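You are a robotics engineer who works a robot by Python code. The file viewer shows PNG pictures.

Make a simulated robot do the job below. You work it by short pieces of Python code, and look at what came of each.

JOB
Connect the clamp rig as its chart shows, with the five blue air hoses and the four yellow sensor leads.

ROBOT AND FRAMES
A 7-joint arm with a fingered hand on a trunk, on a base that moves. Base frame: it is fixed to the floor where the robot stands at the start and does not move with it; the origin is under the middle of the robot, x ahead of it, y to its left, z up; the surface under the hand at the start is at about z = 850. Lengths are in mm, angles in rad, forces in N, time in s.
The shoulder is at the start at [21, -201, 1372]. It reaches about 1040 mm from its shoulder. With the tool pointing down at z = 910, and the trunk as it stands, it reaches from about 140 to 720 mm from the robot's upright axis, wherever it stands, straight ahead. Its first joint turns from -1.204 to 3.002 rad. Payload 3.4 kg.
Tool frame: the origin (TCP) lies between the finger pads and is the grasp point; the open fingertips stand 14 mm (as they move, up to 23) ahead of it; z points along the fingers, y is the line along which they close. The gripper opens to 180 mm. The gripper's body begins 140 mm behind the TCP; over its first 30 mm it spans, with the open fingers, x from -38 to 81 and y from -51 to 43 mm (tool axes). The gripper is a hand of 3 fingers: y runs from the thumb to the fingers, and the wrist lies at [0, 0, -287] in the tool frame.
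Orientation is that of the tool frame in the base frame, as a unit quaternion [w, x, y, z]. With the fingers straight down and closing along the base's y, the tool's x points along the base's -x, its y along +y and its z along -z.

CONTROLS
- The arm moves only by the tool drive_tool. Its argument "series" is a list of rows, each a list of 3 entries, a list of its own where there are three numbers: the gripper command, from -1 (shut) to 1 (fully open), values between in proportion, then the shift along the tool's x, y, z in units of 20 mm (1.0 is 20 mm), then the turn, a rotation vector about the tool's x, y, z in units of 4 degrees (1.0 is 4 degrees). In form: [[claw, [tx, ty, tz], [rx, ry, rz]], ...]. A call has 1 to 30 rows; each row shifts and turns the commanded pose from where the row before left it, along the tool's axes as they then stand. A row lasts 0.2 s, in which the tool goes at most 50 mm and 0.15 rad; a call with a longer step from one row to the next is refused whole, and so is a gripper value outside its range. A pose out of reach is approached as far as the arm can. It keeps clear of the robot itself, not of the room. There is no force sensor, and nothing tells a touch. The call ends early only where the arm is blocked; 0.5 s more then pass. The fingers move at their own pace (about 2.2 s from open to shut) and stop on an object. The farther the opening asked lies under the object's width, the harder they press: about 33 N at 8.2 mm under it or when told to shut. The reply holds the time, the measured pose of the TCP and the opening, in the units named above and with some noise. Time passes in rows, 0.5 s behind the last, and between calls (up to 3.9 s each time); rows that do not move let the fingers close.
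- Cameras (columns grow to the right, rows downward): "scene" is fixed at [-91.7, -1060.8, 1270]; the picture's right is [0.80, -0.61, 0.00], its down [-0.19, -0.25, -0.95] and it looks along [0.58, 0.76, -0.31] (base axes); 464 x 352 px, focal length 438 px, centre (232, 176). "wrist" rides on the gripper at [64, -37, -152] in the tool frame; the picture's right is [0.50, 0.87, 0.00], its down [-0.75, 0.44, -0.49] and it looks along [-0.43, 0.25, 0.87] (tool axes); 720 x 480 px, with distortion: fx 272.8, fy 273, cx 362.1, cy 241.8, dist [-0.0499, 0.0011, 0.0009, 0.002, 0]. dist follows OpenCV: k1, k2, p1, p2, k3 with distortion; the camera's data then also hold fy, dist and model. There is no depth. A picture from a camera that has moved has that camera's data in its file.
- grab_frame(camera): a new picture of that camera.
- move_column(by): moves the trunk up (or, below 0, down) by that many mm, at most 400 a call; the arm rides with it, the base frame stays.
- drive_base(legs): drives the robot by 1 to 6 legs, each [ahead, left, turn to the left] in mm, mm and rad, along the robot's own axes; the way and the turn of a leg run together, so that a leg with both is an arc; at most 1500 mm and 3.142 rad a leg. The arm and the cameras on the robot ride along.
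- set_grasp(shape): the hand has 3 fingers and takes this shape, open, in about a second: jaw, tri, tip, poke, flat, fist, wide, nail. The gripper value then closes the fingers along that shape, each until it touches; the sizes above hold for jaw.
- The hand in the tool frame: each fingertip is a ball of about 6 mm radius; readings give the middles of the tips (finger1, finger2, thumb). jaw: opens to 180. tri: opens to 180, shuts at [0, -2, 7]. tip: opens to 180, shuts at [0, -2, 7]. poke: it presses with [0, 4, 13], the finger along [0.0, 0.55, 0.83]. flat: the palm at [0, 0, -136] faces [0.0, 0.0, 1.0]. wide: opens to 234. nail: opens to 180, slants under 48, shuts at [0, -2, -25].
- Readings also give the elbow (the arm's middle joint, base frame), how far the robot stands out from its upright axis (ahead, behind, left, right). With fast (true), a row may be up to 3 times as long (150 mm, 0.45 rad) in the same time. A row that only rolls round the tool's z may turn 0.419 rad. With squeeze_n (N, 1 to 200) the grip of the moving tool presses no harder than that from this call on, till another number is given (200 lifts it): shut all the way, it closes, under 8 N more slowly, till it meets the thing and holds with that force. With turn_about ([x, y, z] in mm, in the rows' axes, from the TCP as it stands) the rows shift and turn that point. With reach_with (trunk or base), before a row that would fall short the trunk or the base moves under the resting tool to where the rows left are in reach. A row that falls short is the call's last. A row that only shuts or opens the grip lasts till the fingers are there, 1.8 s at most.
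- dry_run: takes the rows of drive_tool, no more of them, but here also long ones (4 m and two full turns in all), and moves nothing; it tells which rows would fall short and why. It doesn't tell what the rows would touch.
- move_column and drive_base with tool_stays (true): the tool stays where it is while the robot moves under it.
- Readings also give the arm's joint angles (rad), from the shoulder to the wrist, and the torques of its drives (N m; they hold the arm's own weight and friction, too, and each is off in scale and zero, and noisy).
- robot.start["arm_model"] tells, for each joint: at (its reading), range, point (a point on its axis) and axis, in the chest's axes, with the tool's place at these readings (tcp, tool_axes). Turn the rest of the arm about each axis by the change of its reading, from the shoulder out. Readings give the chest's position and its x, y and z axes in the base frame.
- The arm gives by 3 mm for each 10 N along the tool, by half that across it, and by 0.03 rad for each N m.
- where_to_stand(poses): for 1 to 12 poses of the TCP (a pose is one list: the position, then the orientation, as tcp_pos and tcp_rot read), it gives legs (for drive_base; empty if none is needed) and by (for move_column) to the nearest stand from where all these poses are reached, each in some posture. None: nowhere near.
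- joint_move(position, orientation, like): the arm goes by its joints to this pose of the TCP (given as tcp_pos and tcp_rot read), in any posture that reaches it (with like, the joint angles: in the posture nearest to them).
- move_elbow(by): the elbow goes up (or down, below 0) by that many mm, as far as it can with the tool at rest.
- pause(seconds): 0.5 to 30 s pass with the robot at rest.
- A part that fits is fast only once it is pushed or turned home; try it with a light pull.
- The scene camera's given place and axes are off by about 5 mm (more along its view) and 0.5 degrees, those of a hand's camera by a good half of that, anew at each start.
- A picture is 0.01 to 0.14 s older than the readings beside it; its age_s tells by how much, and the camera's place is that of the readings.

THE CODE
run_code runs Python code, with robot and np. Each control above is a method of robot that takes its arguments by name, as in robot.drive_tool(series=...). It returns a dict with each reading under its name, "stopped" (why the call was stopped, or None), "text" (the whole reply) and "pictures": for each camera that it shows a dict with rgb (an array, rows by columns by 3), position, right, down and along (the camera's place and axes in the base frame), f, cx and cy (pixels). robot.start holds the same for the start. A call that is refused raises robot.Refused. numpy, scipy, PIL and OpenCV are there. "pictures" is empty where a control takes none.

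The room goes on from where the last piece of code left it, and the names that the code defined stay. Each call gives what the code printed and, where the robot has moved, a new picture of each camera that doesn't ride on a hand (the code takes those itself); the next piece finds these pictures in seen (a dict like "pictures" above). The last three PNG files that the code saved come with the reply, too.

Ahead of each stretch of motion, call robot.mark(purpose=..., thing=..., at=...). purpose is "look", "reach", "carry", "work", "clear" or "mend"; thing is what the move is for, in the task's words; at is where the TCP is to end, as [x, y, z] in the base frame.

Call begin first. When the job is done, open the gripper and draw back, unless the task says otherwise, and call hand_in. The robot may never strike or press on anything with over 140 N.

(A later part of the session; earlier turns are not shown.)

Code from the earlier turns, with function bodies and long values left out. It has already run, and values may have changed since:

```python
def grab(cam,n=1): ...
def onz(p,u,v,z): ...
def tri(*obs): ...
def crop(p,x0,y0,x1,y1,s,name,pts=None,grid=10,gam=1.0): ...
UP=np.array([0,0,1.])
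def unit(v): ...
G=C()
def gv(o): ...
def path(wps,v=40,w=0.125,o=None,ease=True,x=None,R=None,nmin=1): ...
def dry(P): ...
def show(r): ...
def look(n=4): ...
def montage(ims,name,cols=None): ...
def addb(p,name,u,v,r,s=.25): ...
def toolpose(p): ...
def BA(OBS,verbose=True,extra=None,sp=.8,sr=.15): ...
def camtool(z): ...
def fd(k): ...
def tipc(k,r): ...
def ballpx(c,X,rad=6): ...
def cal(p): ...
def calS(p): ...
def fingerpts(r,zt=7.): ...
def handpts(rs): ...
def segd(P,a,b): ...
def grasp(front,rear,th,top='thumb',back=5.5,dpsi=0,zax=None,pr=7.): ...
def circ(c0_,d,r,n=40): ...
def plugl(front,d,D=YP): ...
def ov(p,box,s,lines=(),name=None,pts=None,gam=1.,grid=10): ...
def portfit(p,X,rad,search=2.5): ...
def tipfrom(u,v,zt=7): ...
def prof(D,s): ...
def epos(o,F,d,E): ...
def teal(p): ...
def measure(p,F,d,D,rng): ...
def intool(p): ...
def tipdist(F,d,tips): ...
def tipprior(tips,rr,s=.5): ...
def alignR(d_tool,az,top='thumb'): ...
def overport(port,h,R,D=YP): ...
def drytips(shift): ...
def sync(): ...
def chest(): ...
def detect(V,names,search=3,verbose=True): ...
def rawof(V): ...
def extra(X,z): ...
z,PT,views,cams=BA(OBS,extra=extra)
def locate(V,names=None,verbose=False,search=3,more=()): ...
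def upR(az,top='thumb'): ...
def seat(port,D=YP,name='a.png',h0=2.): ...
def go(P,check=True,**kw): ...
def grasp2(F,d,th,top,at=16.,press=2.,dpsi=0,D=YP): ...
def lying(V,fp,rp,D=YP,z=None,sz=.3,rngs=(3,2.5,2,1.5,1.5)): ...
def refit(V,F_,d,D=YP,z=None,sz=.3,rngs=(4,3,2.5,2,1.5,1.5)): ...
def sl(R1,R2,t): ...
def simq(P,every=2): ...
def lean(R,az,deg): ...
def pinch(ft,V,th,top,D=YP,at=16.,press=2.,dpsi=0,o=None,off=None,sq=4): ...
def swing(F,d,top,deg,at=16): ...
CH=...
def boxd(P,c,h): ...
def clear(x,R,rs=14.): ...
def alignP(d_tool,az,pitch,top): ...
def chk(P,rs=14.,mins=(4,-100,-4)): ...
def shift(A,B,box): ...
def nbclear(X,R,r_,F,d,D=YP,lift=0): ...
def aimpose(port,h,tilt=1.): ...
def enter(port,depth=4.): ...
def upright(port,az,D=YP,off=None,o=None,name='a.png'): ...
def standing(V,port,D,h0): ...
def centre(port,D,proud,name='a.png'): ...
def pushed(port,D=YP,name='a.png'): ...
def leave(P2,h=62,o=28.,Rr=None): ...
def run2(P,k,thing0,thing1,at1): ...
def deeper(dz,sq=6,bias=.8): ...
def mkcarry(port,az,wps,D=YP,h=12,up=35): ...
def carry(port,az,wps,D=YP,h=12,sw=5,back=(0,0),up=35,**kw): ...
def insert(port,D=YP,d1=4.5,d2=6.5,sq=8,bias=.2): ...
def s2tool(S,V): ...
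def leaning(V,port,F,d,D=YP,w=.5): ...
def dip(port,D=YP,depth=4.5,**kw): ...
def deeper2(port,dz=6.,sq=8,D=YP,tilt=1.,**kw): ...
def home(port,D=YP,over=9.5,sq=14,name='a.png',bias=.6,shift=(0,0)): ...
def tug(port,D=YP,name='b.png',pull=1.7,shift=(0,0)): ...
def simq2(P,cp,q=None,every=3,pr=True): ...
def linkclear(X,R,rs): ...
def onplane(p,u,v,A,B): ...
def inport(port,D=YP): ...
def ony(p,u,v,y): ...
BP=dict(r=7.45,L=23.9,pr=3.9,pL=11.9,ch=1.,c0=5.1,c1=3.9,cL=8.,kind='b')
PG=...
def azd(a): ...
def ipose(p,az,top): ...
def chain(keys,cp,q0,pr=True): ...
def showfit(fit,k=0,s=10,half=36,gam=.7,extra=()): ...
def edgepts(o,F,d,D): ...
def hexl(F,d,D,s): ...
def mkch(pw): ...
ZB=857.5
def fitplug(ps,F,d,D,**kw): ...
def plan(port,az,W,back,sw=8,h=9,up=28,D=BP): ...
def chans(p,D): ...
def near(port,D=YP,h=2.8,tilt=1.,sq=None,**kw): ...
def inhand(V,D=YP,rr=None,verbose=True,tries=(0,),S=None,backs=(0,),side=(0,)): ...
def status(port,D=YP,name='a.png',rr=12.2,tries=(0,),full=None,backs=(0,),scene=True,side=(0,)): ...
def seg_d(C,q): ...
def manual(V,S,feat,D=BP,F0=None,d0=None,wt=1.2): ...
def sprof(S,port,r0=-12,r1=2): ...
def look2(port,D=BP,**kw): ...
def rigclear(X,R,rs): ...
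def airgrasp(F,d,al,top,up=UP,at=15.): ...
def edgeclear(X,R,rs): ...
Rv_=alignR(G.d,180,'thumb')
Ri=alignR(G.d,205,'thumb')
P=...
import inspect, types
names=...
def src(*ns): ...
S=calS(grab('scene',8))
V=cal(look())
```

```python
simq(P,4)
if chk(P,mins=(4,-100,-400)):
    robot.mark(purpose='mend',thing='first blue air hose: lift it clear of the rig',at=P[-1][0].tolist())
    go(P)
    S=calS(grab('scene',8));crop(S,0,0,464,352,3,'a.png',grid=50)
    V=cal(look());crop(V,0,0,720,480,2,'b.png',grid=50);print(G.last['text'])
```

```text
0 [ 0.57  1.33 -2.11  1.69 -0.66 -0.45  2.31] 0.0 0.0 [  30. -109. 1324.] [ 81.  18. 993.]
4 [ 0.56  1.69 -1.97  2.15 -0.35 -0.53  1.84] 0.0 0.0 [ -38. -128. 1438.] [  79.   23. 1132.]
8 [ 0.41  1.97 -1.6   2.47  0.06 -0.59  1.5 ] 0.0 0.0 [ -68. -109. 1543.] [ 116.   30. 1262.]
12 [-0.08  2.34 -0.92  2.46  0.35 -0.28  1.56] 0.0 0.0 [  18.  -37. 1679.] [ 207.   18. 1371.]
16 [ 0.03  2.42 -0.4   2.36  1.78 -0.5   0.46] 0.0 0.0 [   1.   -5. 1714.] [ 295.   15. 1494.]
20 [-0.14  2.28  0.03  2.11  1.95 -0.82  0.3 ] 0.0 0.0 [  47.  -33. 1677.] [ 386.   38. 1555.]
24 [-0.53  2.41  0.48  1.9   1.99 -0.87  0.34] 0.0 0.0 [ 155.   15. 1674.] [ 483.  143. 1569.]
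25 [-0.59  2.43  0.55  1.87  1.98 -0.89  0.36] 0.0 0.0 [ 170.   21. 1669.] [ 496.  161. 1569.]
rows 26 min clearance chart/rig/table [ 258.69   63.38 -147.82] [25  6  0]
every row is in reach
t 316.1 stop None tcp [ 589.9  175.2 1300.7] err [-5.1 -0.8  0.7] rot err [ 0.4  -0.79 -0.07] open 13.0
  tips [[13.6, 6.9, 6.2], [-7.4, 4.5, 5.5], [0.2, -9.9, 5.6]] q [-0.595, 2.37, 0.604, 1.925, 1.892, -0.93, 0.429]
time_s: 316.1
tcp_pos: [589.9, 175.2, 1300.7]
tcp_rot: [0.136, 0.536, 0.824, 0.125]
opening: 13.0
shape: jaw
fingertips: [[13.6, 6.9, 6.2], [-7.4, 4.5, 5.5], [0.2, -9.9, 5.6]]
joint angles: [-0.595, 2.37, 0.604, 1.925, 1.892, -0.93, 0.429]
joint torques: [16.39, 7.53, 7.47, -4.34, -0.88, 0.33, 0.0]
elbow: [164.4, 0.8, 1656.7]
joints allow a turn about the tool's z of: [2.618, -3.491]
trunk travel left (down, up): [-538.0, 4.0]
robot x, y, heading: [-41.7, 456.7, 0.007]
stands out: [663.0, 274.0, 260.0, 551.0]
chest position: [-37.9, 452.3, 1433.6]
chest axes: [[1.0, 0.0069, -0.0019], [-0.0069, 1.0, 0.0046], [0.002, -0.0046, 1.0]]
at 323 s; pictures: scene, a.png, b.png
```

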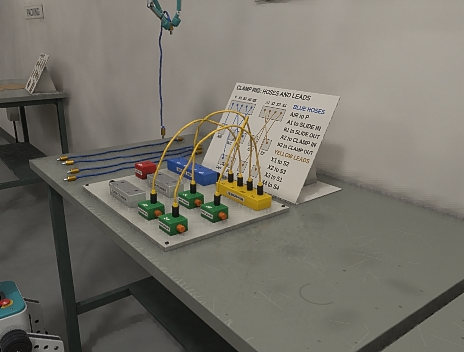

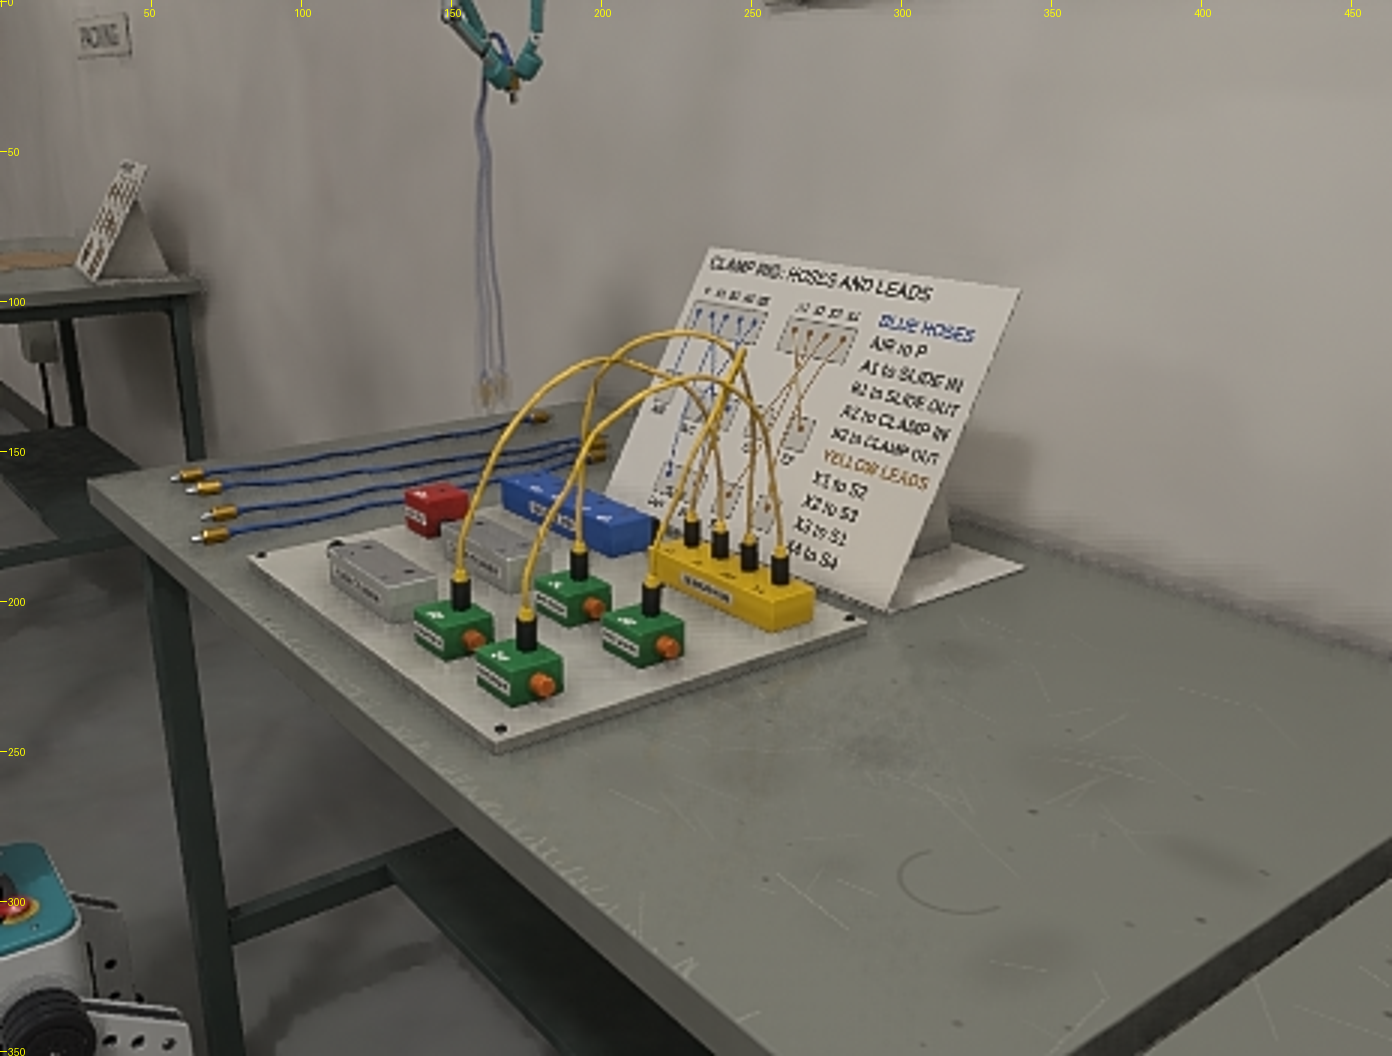

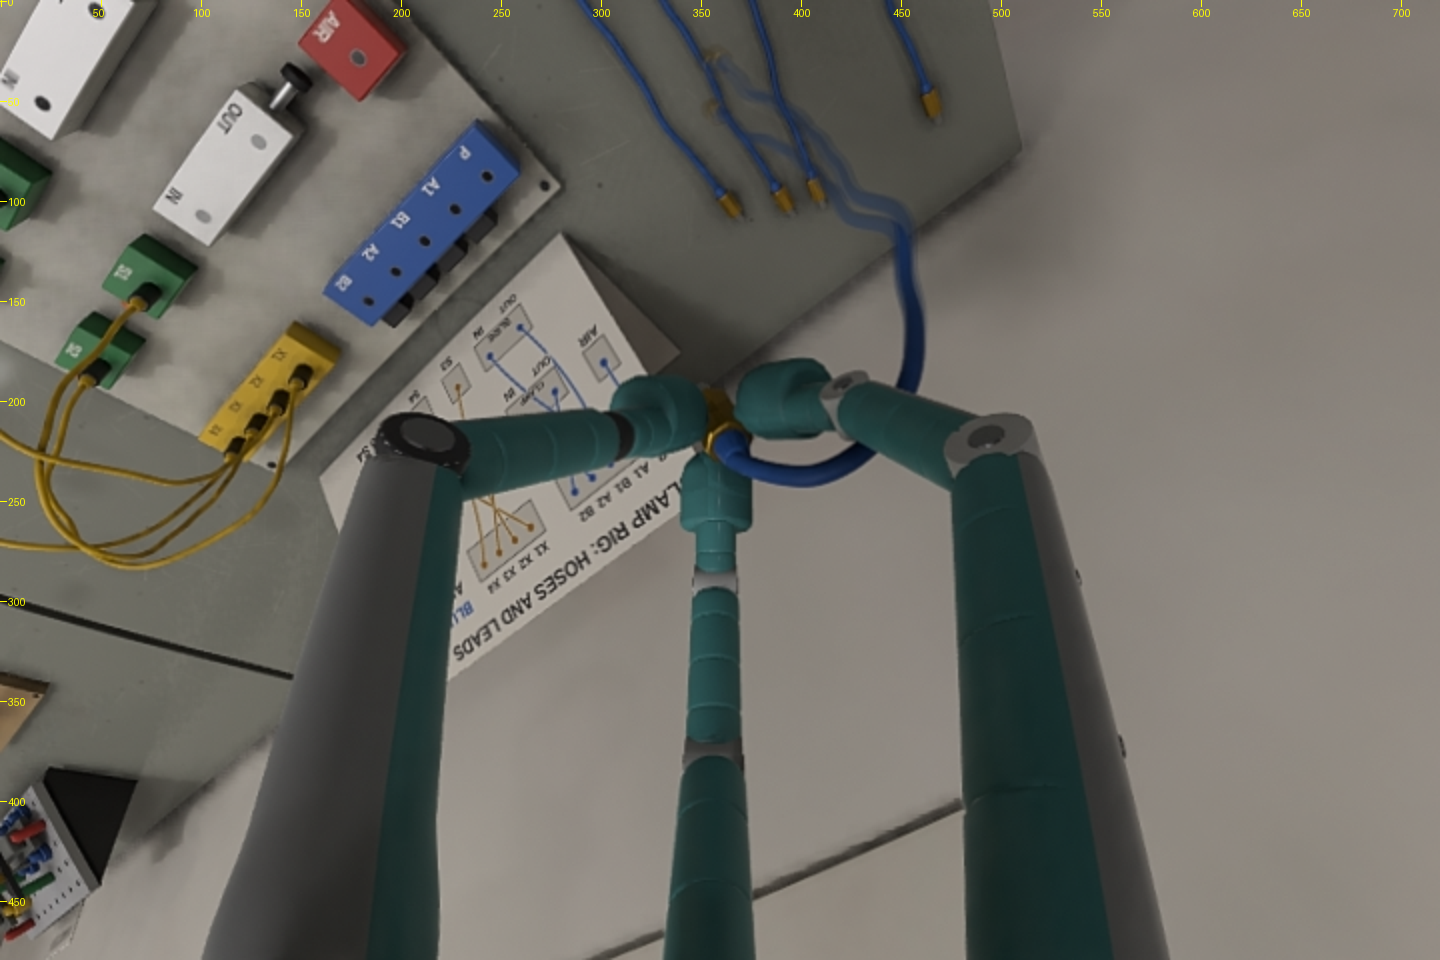

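```python
ims=[];Vs=[];Ss=[]
for i in range(4):
    S=calS(grab('scene',1));V=cal(look(1));Vs.append(V);Ss.append(S)
    ims+= [crop(S,145,105,185,145,9,None,grid=10),crop(V,325,0,415,90,4,None,grid=20)]
montage(ims,'a.png',4)
```

```text
at 329 s; pictures: a.png
```

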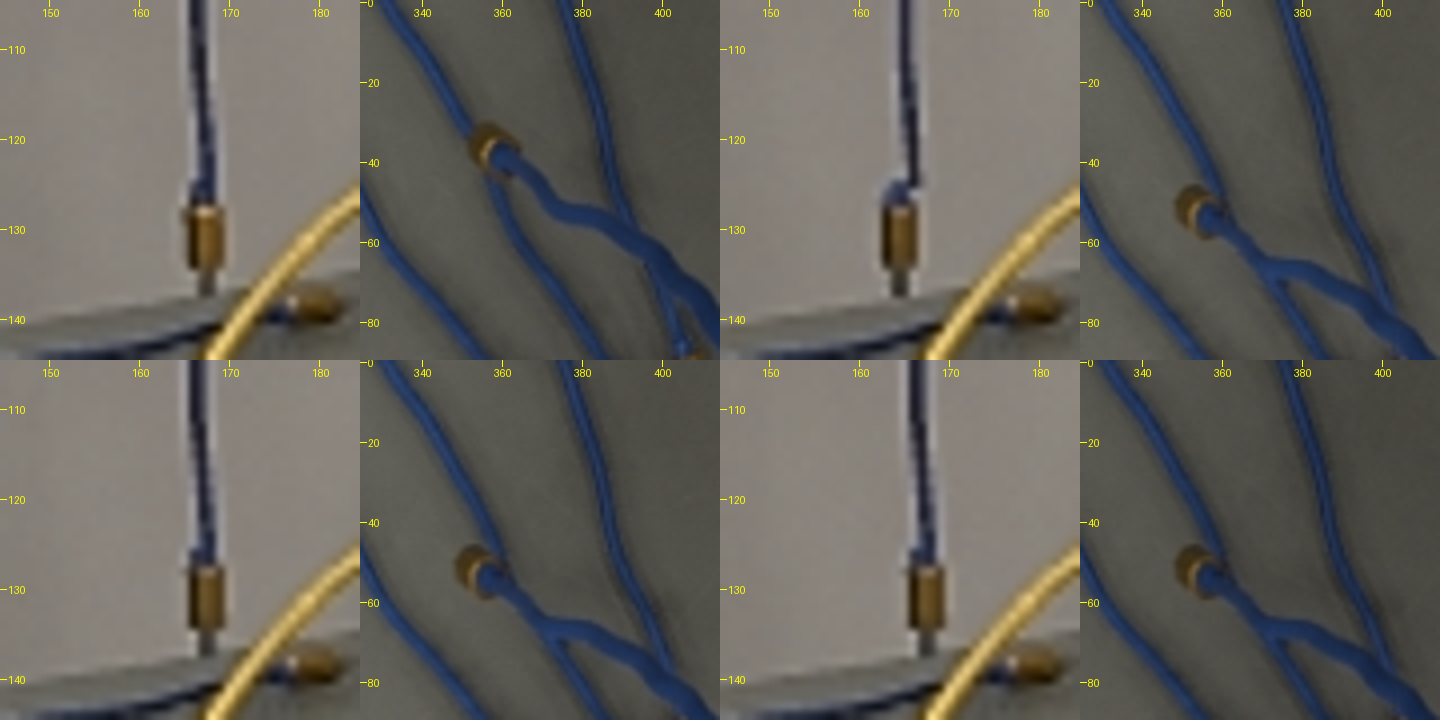

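```python
print(tri((Ss[0],163.5,131),(Vs[0],355.5,42)))
V=locate(cal(look(4)),verbose=True)
crop(V,200,0,520,160,4,'a.png',grid=20)
for nm,u in dict(f2=(365,102),f3=(391,99),f4=(408,96),f5=(466,51)).items():print(nm,onz(V,*u,ZB))
for u in[(290,0),(320,45),(345,80),(330,0),(355,45)]:print(u,onz(V,*u,853))
print('chart corner',onz(V,281,117,851),onz(V,340,177,851), 'AIR',onz(V,179,29,897))
```

```text
(array([604.79, 272.23, 944.8 ]), array([0.22, 0.22]))
S2 [ 50.58 182.02] r 6.22 rms 0.21 n 32 [ 0.92 -0.99  0.  ] False
S1 [ 75.13 144.45] r 6.47 rms 0.09 n 20 [-0.45 -1.19  0.  ] False
X4 [118.84 220.15] r 5.39 rms 0.50 n 39 [-2.07 -0.47  0.  ] False
X3 [129.84 208.87] r 5.98 rms 0.33 n 36 [-0.76  0.04  0.  ] False
X2 [140.65 197.14] r 6.00 rms 0.17 n 35 [-0.3  -0.52  0.  ] False
X1 [152.02 184.61] r 6.07 rms 0.10 n 33 [-0.19 -0.46  0.  ] False
SI [20.9  51.36] r 4.38 rms 0.10 n 48 [ 0.31 -1.88  0.  ] True
CI [101.04 107.68] r 4.75 rms 0.16 n 48 [-0.47 -1.5   0.  ] True
CO [128.98  70.59] r 4.80 rms 0.13 n 48 [-0.21 -2.11  0.  ] True
B2 [183.92 150.28] r 3.69 rms 0.10 n 48 [-0.47 -1.67  0.  ] True
A2 [197.48 135.45] r 3.68 rms 0.06 n 48 [-0.92 -1.77  0.  ] True
B1 [212.   120.18] r 3.82 rms 0.12 n 48 [-0.95 -1.87  0.  ] True
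A1 [227.11 104.22] r 3.77 rms 0.09 n 48 [-1.26 -2.06  0.  ] True
P [243.16  87.73] r 3.61 rms 0.11 n 48 [-1.32 -2.22  0.  ] True
locate ['SI', 'CI', 'CO', 'B2', 'A2', 'B1', 'A1', 'P'] rms px 0.12 tool-cmd [-5.34  1.53  3.22] [ 0.4  -0.76 -0.13]
f2 [726.54 243.34 857.5 ]
f3 [756.6  290.76 857.5 ]
f4 [774.86 323.76 857.5 ]
f5 [774.14 463.78 857.5 ]
(290, 0) [518.94 233.01 853.  ]
(320, 45) [595.89 232.22 853.  ]
(345, 80) [669.33 234.52 853.  ]
(330, 0) [556.2  285.49 853.  ]
(355, 45) [633.63 283.27 853.  ]
chart corner [643.49  92.8  851.  ] [834.95  98.6  851.  ] AIR [446.2   81.59 897.  ]
at 329 s; pictures: a.png
```

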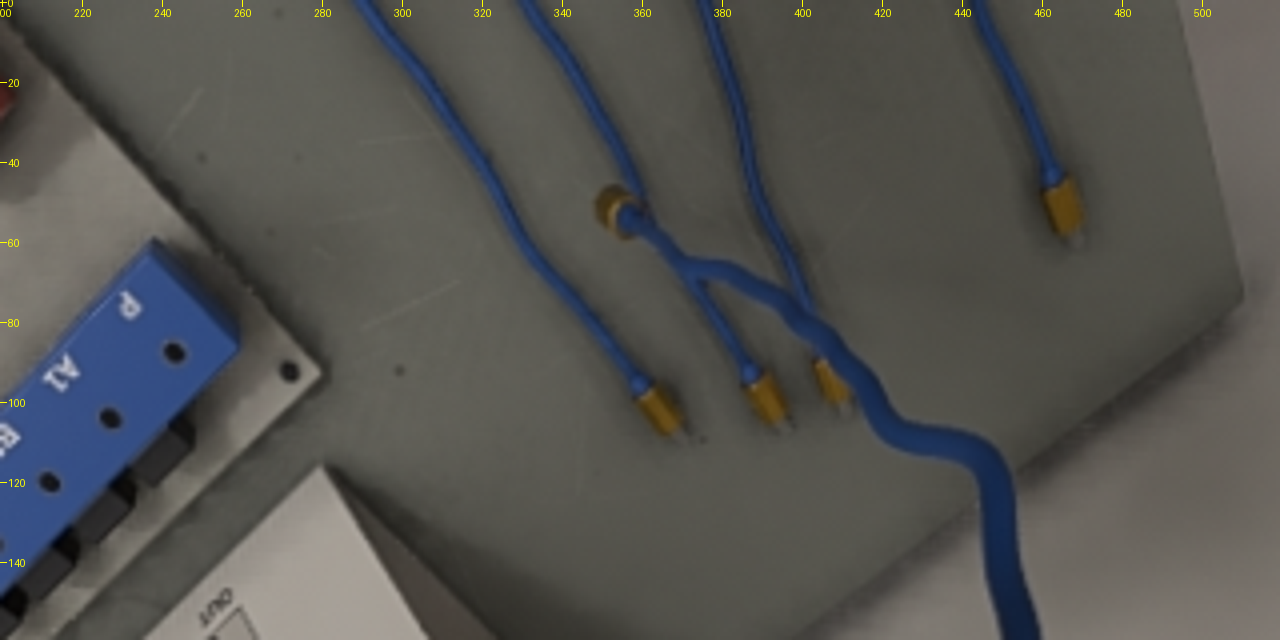

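```python
V=locate(cal(look(6)))
ft=inhand(V,BP,tries=(0,-6,6),side=(0,-8,8),backs=(0,3))
print('dir',V['tool'][1]@ft['d'])
showfit(ft,s=10,half=45).save('a.png')
ob=[]
for k,u in dict(AIR=(179,29)).items():
    f=portfit(V,onz(V,*u,897),4.4);print(k,f)
print(G.brad,PG)
```

```text
locate ['SI', 'CI', 'CO', 'B2', 'A2', 'B1', 'A1', 'P'] rms px 0.12 tool-cmd [-5.35  1.53  3.22] [ 0.4  -0.76 -0.13]
F [ 0.98 -3.41 24.34] d [-0.02 -0.33  0.94] tilt 19.6 rms 0.36 [42] [-20.84 -20.19 -15.47] [12.66  8.94 12.44]
dir [ 0.06 -0.1  -0.99]
AIR (array([178.7,  28.6]), np.float64(3.8692004052990177), np.float64(0.0772656199488359), 48, array([445.64,  81.68, 897.  ]))
4.3 {'A1': array([557.25,  49.35, 896.9 ]), 'P': array([556.5,  89.5, 896.9]), 'SO': array([322.8, -20.7, 897. ]), 'AIR': array([450.,  93., 897.])}
at 329 s; pictures: a.png
```

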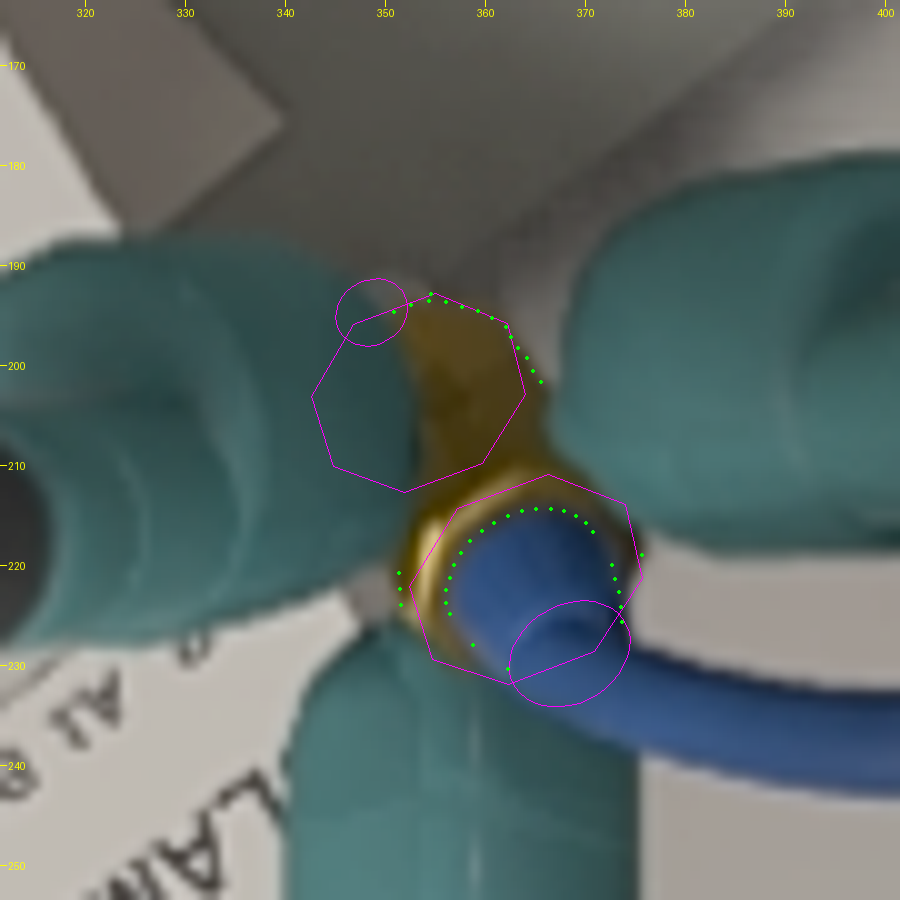

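```python
G.F,G.d=ft['F'],ft['d'];PG['AIR']=np.array([445.6,81.7,897.])
Ri=alignR(G.d,205,'thumb');Xi=overport(PT['CI'],11,Ri,BP)
W=[((655,120,1290),sl(G.R,Ri,.2)),((650,88,1232),sl(G.R,Ri,.4)),((565,10,1145),sl(G.R,Ri,.7)),((480,-62,1040),Ri),(Xi+UP*35,Ri),(Xi,Ri)]
P=path([(np.array(a,float),b) for a,b in W],v=28,w=.12,o=0.)
print(chk(P));simq(P,2);print(rigclear(Xi-UP*24,Ri,14),Xi)
print([round(clear(x,R)[0]) for x,R,o in P])
```

```text
rows 22 min clearance chart/rig/table [158.41  29.56  76.06] [ 6 21 21]
every row is in reach
True
0 [-0.66  2.36  0.64  1.82  1.92 -0.96  0.34] 0.0 0.0 [ 182.    5. 1645.] [ 512.  149. 1569.]
2 [-0.79  2.36  0.72  1.61  1.97 -1.01  0.17] 0.0 0.0 [ 207.    6. 1620.] [ 556.  108. 1563.]
4 [-0.85  2.31  0.72  1.59  1.95 -0.98  0.11] 0.0 0.0 [ 207.   -8. 1598.] [ 558.   75. 1529.]
6 [-0.89  2.25  0.68  1.6   1.93 -0.92  0.07] 0.0 0.0 [ 200.  -25. 1577.] [ 550.   44. 1484.]
8 [-0.86  2.15  0.61  1.68  1.88 -0.87  0.04] 0.0 0.0 [ 172.  -51. 1563.] [ 518.   10. 1452.]
10 [-0.8   2.04  0.52  1.76  1.82 -0.85  0.01] 0.0 0.0 [ 138.  -76. 1544.] [ 481.  -23. 1421.]
12 [-0.78  1.94  0.44  1.79  1.78 -0.81 -0.04] 0.0 0.0 [ 113.  -92. 1524.] [ 452.  -53. 1385.]
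14 [-0.76  1.86  0.37  1.8   1.74 -0.78 -0.1 ] 0.0 0.0 [  90. -105. 1502.] [ 424.  -81. 1348.]
16 [-0.75  1.78  0.3   1.79  1.73 -0.75 -0.18] 0.0 0.0 [  68. -114. 1479.] [ 396. -110. 1310.]
18 [-0.68  1.64  0.23  1.78  1.65 -0.79 -0.26] 0.0 0.0 [  29. -123. 1440.] [ 358. -141. 1274.]
20 [-0.87  1.73  0.23  1.72  1.75 -0.59 -0.33] 0.0 0.0 [  57. -118. 1455.] [ 347. -150. 1229.]
21 [-0.96  1.78  0.24  1.69  1.81 -0.52 -0.36] 0.0 0.0 [  74. -115. 1459.] [ 347. -150. 1215.]
[ 5.6 82.9 46.7 39.6] [ 430.88 -102.43  944.24]
[246, 223, 208, 199, 180, 163, 158, 163, 171, 181, 189, 194, 198, 202, 205, 209, 213, 220, 228, 227, 215, 209]
at 329 s; pictures: scene
```

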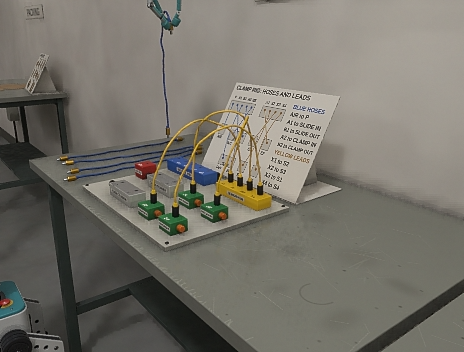

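```python
Ri=alignR(G.d,202,'thumb');Xi=overport(PT['CI'],11,Ri,BP)
W=[((655,120,1290),sl(G.R,Ri,.2)),((650,88,1232),sl(G.R,Ri,.4)),((565,10,1145),sl(G.R,Ri,.7)),((480,-62,1040),Ri),(Xi+UP*35,Ri),(Xi,Ri)]
P=path([(np.array(a,float),b) for a,b in W],v=28,w=.12,o=0.)
if chk(P):
    robot.mark(purpose='carry',thing='first blue air hose to CLAMP IN',at=Xi.tolist())
    go(P)
    status('CI',BP,tries=(0,-6,6),side=(0,-8,8),full='b.png');print(G.last['text'])
```

```text
rows 22 min clearance chart/rig/table [158.57  29.56  76.06] [ 6 21 21]
every row is in reach
t 334.6 stop None tcp [ 429.3 -101.4  943. ] err [-1.4   0.83 -1.24] rot err [ 0.16 -0.91 -0.  ] open 12.7
  tips [[11.4, 6.9, 6.6], [-7.4, 4.5, 5.5], [0.2, -9.9, 5.6]] q [-0.836, 1.742, 0.143, 1.766, 1.653, -0.513, -0.173]
locate ['SI', 'CO', 'B1', 'A1', 'P'] rms px 0.06 tool-cmd [-2.17  1.42 -1.23] [ 0.13 -0.87 -0.16]
F [ 1.05 -2.52 24.42] d [-0.01 -0.31  0.95] tilt 17.9 rms 0.31 [50, 41] [-19.94 -20.09 -15.64] [10.76  8.68 12.83]
pin-port [-0.58  2.19 10.08] (wrist only [0.04 2.04 8.94] ) dir [ 0.04  0.03 -1.  ]
time_s: 334.6
tcp_pos: [429.3, -101.4, 943.0]
tcp_rot: [0.09, 0.548, 0.817, 0.153]
opening: 12.7
shape: jaw
fingertips: [[11.4, 6.9, 6.6], [-7.4, 4.5, 5.5], [0.2, -9.9, 5.6]]
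joint angles: [-0.836, 1.742, 0.143, 1.766, 1.653, -0.513, -0.173]
joint torques: [10.23, 12.99, 7.14, 0.08, -0.51, 0.21, -0.04]
elbow: [55.3, -124.3, 1452.9]
joints allow a turn about the tool's z of: [4.014, -2.793]
trunk travel left (down, up): [-538.0, 4.0]
robot x, y, heading: [-41.7, 456.7, 0.007]
stands out: [502.0, 276.0, 260.0, 657.0]
chest position: [-40.6, 449.2, 1428.3]
chest axes: [[1.0, 0.0069, -0.0011], [-0.0069, 1.0, 0.0066], [0.0012, -0.0066, 1.0]]
at 335 s; pictures: scene, a.png, b.png
```

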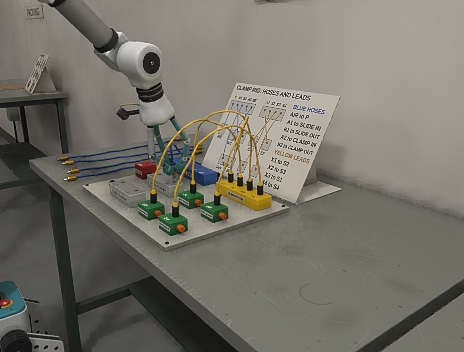

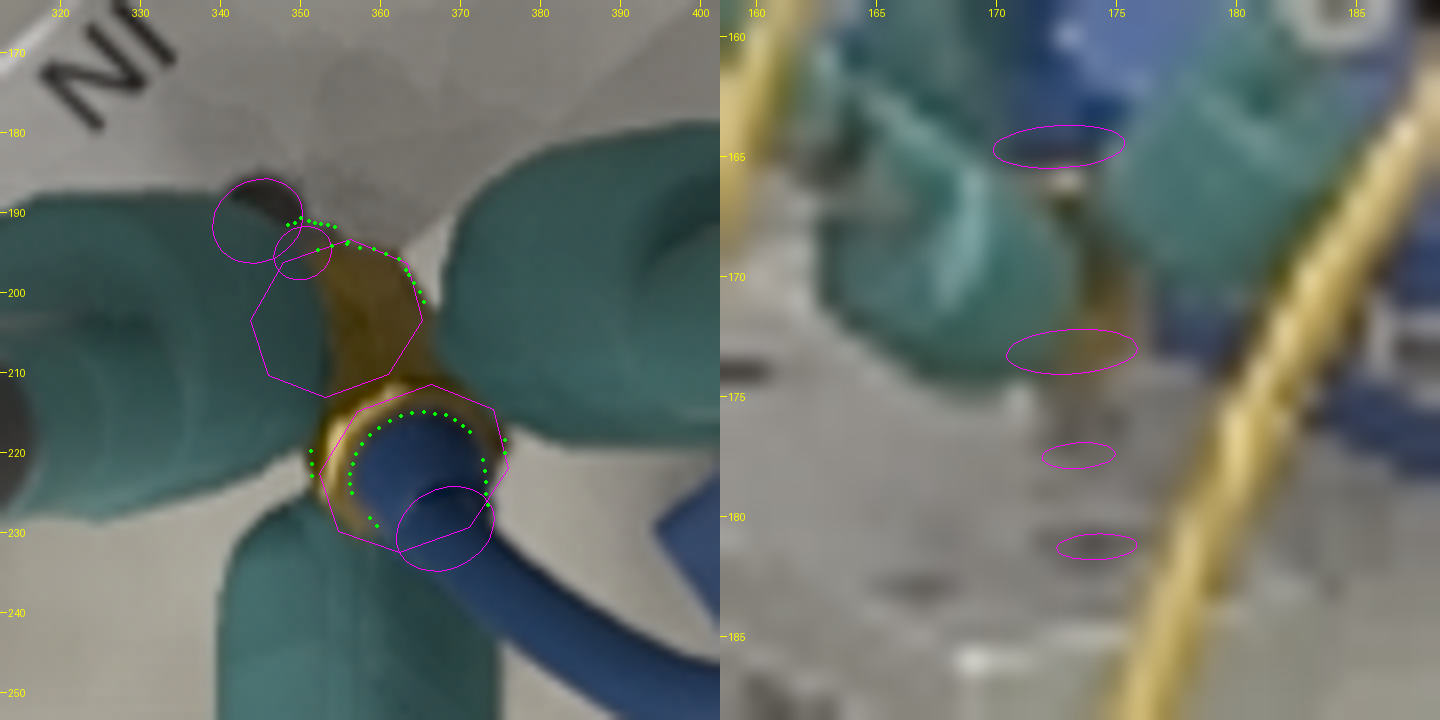

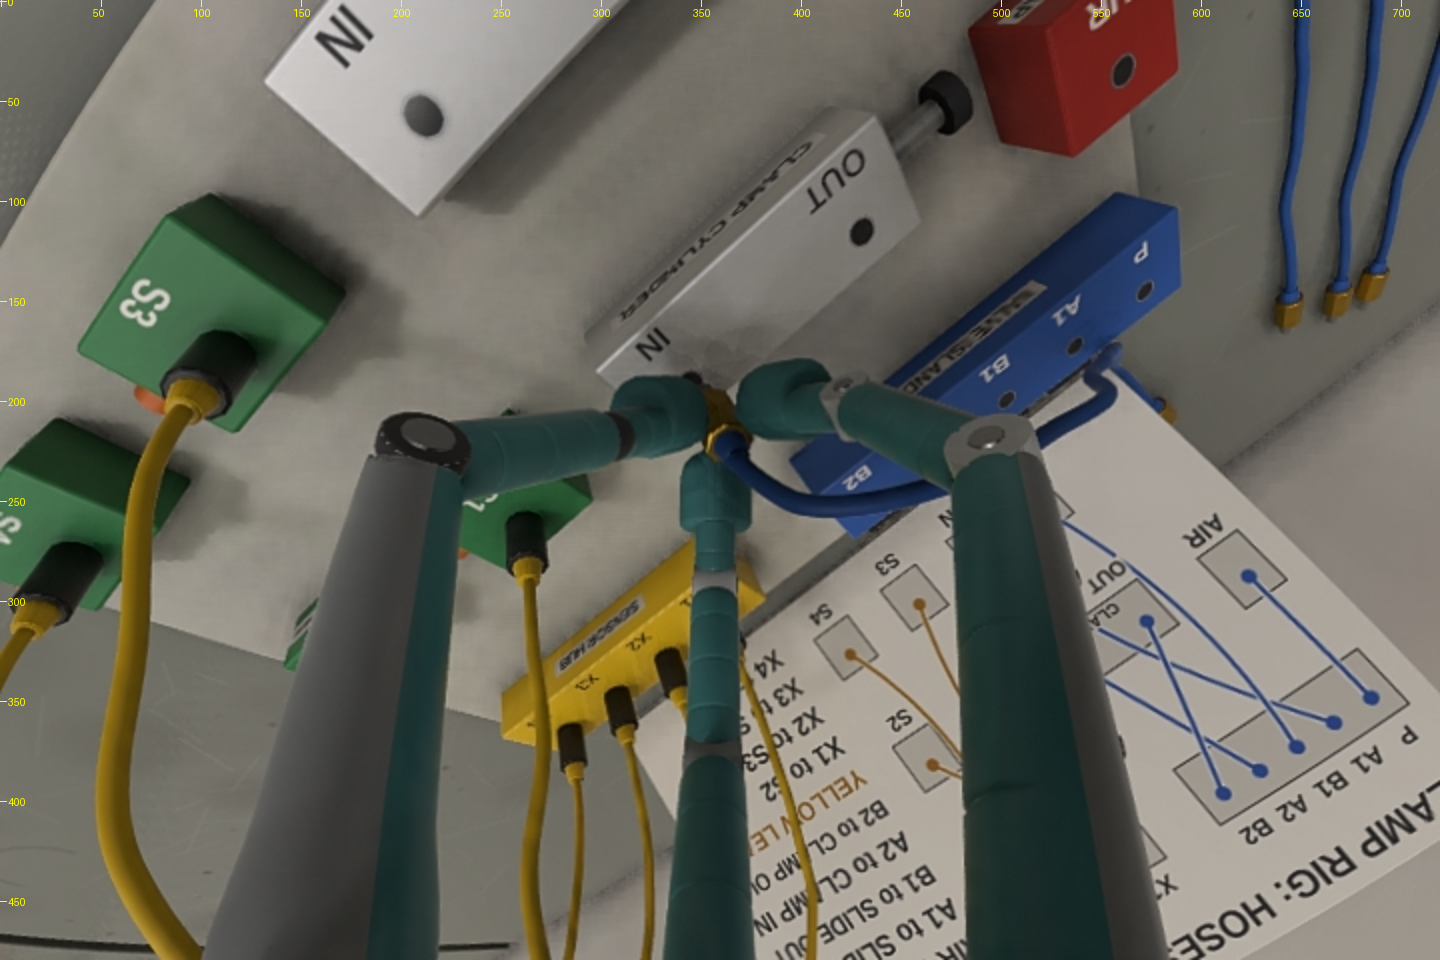

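```python
V=G.V
print(onz(V,582,205,ZB),onz(V,560,185,853),onz(V,558,176,853),onz(V,556,184,851))
S=calS(grab('scene',24))
montage([crop(V,520,150,620,250,7,None,grid=10),crop(S,160,135,230,205,10,None,grid=10,gam=.8)],'a.png')
print(CH)
```

```text
[734.39 136.74 857.5 ] [664.94 108.92 853.  ] [645.97 107.65 853.  ] [660.5  105.04 851.  ]
{'br': array([ 650.5, -331. ,  858.7]), 'tr': array([ 802., -323., 1116.]), 'foot': array([ 837.81, -327.71,  856.16]), 'bl': array([638.6,  93.5, 858.7])}
at 335 s; pictures: a.png
```

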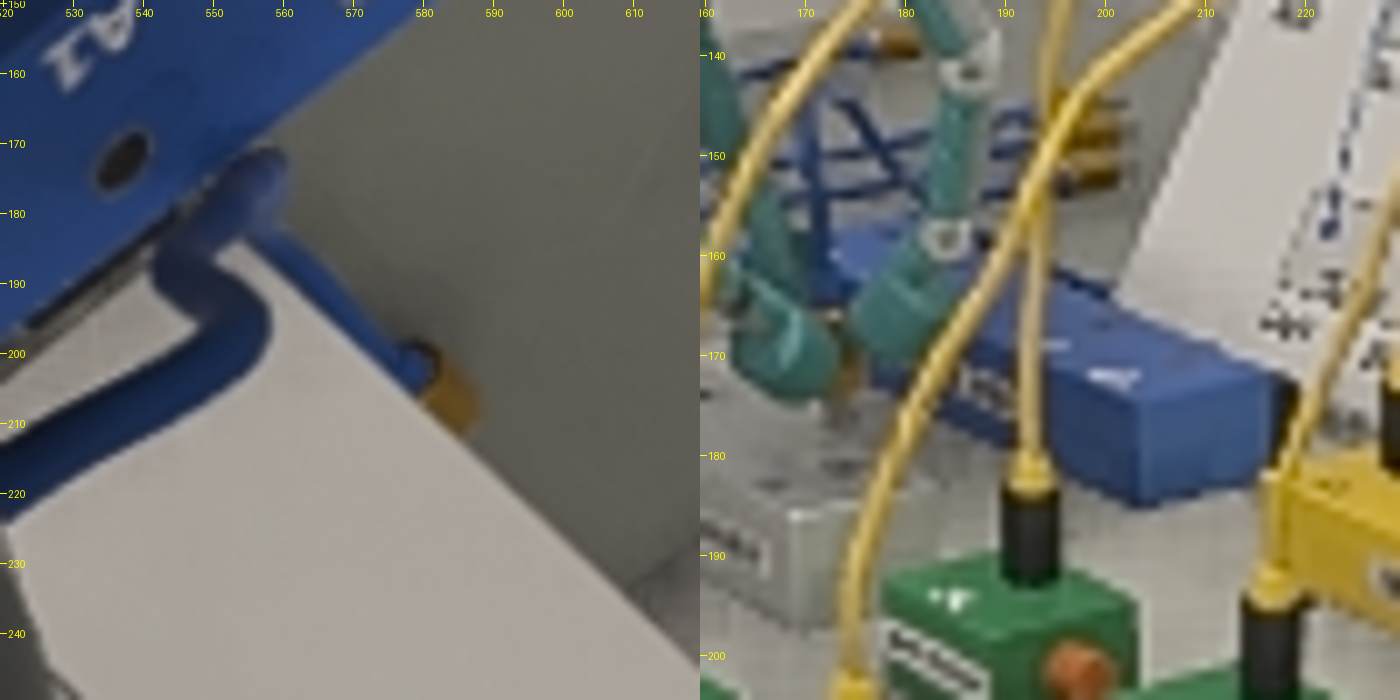

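```python
Ff=np.array([746,141,ZB])
for top in('f1','f2','thumb'):
  for th in(43,50):
    print(top,th,[(dp,np.round(clear(*grasp2(Ff,azd(22),th,top,18.5,1.5,dp,BP),20),0)[:2].tolist()) for dp in(0,-10,-20,-30,-40,-50)])
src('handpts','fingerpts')
```

```text
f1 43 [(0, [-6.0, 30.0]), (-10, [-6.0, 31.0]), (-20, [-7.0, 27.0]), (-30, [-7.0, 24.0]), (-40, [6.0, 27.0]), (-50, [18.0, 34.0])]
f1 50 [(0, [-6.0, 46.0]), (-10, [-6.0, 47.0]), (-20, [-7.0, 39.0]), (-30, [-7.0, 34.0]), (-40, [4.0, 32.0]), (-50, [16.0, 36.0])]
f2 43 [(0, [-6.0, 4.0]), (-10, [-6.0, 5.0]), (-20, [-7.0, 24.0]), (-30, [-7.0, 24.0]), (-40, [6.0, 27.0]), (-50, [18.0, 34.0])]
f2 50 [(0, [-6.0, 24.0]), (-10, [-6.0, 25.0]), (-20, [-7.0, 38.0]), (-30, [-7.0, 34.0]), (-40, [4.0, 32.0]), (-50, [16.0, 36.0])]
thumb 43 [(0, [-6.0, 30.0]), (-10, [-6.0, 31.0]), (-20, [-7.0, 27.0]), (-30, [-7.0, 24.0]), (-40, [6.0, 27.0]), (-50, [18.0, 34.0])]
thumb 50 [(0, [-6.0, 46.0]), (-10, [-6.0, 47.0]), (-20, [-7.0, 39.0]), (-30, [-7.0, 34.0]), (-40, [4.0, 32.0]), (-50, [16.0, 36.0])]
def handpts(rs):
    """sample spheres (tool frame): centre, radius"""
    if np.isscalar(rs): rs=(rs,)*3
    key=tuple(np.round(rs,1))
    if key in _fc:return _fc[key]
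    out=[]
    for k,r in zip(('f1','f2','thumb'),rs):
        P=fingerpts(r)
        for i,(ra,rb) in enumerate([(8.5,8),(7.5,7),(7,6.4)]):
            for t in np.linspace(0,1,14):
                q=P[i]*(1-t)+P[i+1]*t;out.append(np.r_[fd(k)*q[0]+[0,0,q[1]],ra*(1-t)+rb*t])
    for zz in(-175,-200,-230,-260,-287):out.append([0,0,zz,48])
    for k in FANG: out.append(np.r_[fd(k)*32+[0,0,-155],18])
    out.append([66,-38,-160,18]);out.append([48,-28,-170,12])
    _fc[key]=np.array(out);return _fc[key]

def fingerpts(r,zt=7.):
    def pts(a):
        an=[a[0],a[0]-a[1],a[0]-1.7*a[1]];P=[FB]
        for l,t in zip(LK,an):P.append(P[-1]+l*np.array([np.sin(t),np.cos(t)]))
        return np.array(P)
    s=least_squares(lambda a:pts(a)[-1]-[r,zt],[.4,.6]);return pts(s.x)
at 335 s; pictures: none, as the robot has not moved
```

```python
G.thing='first blue air hose'
G.pin=(G.pin+G.ft['pin1'])/2
near('CI',BP,h=3.,tilt=.7)
```

```text
t 335.5 stop None tcp [ 430.4 -103.7  937.3] err [-1.51 -0.06 -0.63] rot err [ 0.19 -0.81  0.06] open 12.7
  tips [[11.4, 6.9, 6.6], [-7.4, 4.5, 5.5], [0.2, -9.9, 5.6]] q [-0.89, 1.794, 0.159, 1.754, 1.667, -0.496, -0.15]
locate ['SI', 'CO', 'B1', 'A1', 'P'] rms px 0.08 tool-cmd [-2.46  1.52  0.47] [ 0.13 -0.78 -0.1 ]
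F [ 1.17 -2.5  24.03] d [-0.01 -0.3   0.95] tilt 17.4 rms 0.28 [47, 39] [-19.54 -19.7  -15.36] [10.72  8.83 12.63]
pin-port [-0.71  0.28  5.64] (wrist only [-0.34  0.21  4.4 ] ) dir [ 0.02  0.01 -1.  ]
at 336 s; pictures: scene, a.png
```

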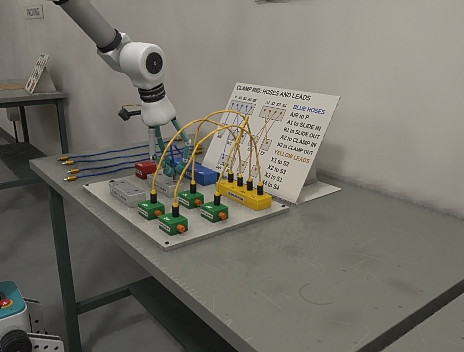

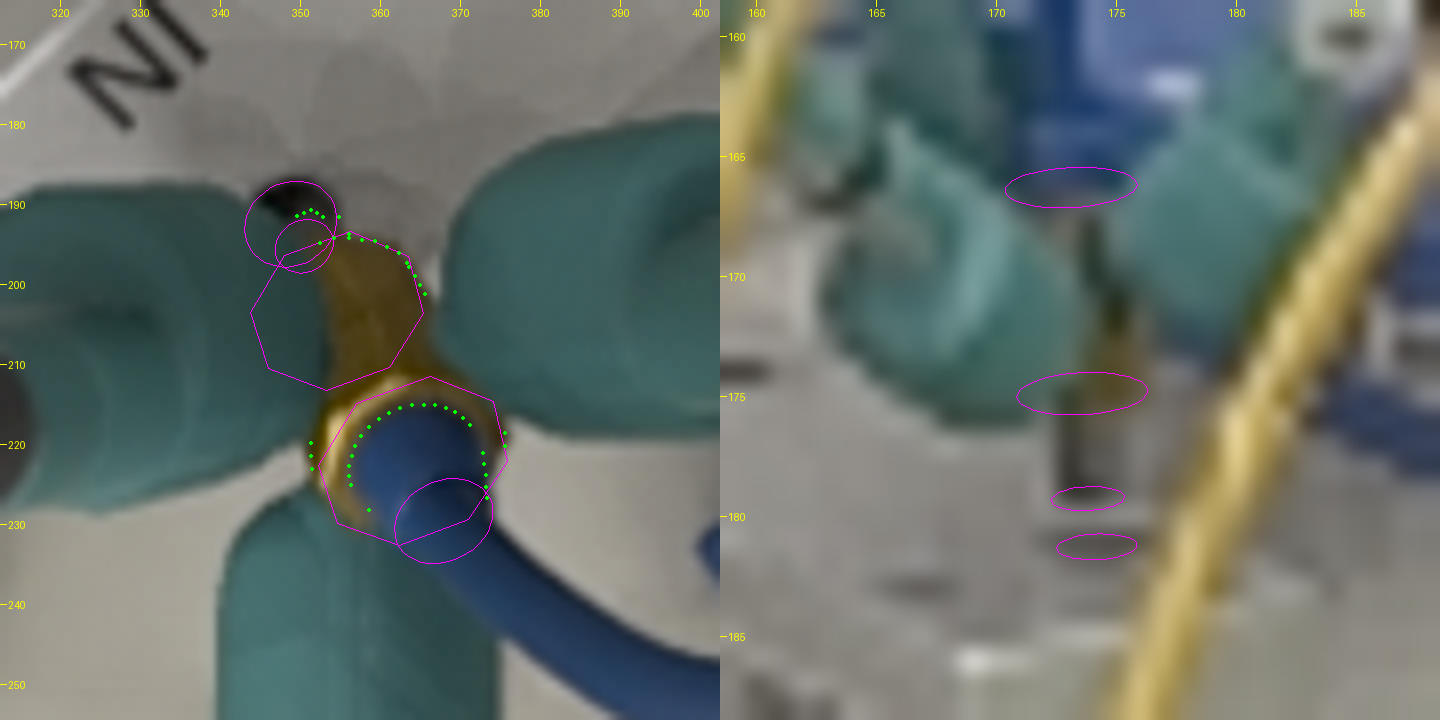

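```python
G.pin=(G.pin+G.ft['pin1'])/2
dip('CI',BP,depth=4.5);print(G.last['joint torques'])
```

```text
t 336.7 stop None tcp [ 431.6 -103.5  928.7] err [-1.13  0.19  0.23] rot err [ 0.18 -0.94  0.04] open 12.7
  tips [[11.4, 6.9, 6.6], [-7.4, 4.5, 5.5], [0.2, -9.9, 5.6]] q [-0.946, 1.822, 0.178, 1.74, 1.677, -0.464, -0.145]
locate ['SI', 'CO', 'B2', 'B1', 'A1', 'P'] rms px 0.08 tool-cmd [-2.88  1.32  1.77] [ 0.12 -0.9  -0.06]
F [ 2.18 -2.23 22.45] d [ 0.01 -0.28  0.96] tilt 16.1 rms 0.34 [50, 42] [-17.65 -18.26 -14.08] [10.39  9.54 12.18]
pin-port [-0.95  1.01 -0.95] (wrist only [ 0.25  0.56 -3.42] ) dir [ 0.02  0.03 -1.  ]
[9.53, 11.5, 6.24, -0.97, -0.38, 0.28, -0.07]
at 337 s; pictures: scene, a.png
```

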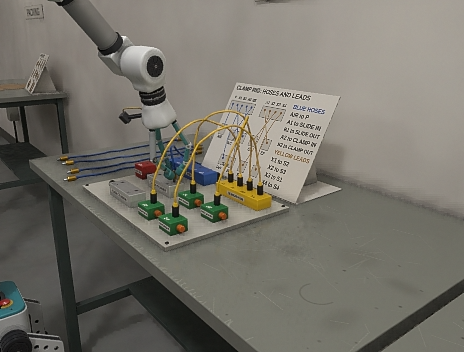

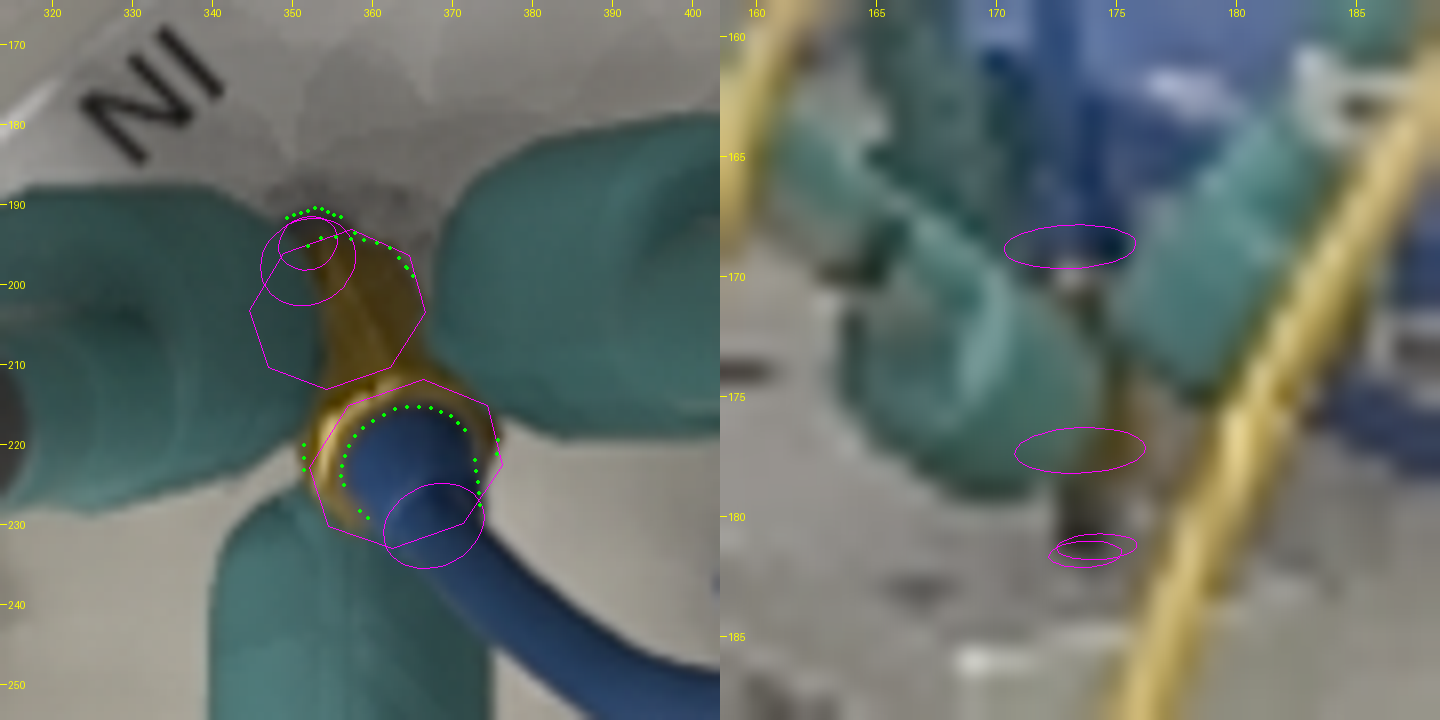

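```python
V0=G.V
go([(G.x+np.array([.3,-.3,-7.])*t,G.R,0.) for t in(.2,.55,.85,1)],squeeze_n=14)
G.F,G.d=np.array([1.17,-2.5,24.3]),unit([-0.01,-0.3,0.95])
status('CI',BP,backs=(0,3),scene=False);print(G.last['joint torques'])
montage([crop(v,325,175,395,245,10,None) for v in(V0,G.V)],'b.png')
```

```text
t 337.8 stop None tcp [ 430.  -104.1  924.5] err [-3.03 -0.11  3.03] rot err [ 0.04 -1.11  0.07] open 12.6
  tips [[11.4, 6.9, 6.6], [-7.4, 4.5, 5.5], [-0.1, -7.9, 5.0]] q [-0.983, 1.833, 0.195, 1.726, 1.693, -0.443, -0.155]
locate ['SI', 'CO', 'B2', 'B1', 'A1', 'P'] rms px 0.06 tool-cmd [-3.97  1.13  3.67] [ 0.06 -1.05 -0.06]
F [ 0.65 -1.05 26.23] d [ 0.02 -0.3   0.95] tilt 17.5 rms 0.41 [43] [-20.94 -21.56 -18.2 ] [11.21  7.76 12.91]
pin-port [ 0.75 -0.09 -9.29] (wrist only [ 0.75 -0.09 -9.29] ) dir [ 0.    0.03 -1.  ]
[7.55, 10.17, 4.47, -0.61, -0.16, -0.18, -0.11]
at 338 s; pictures: scene, a.png, b.png
```

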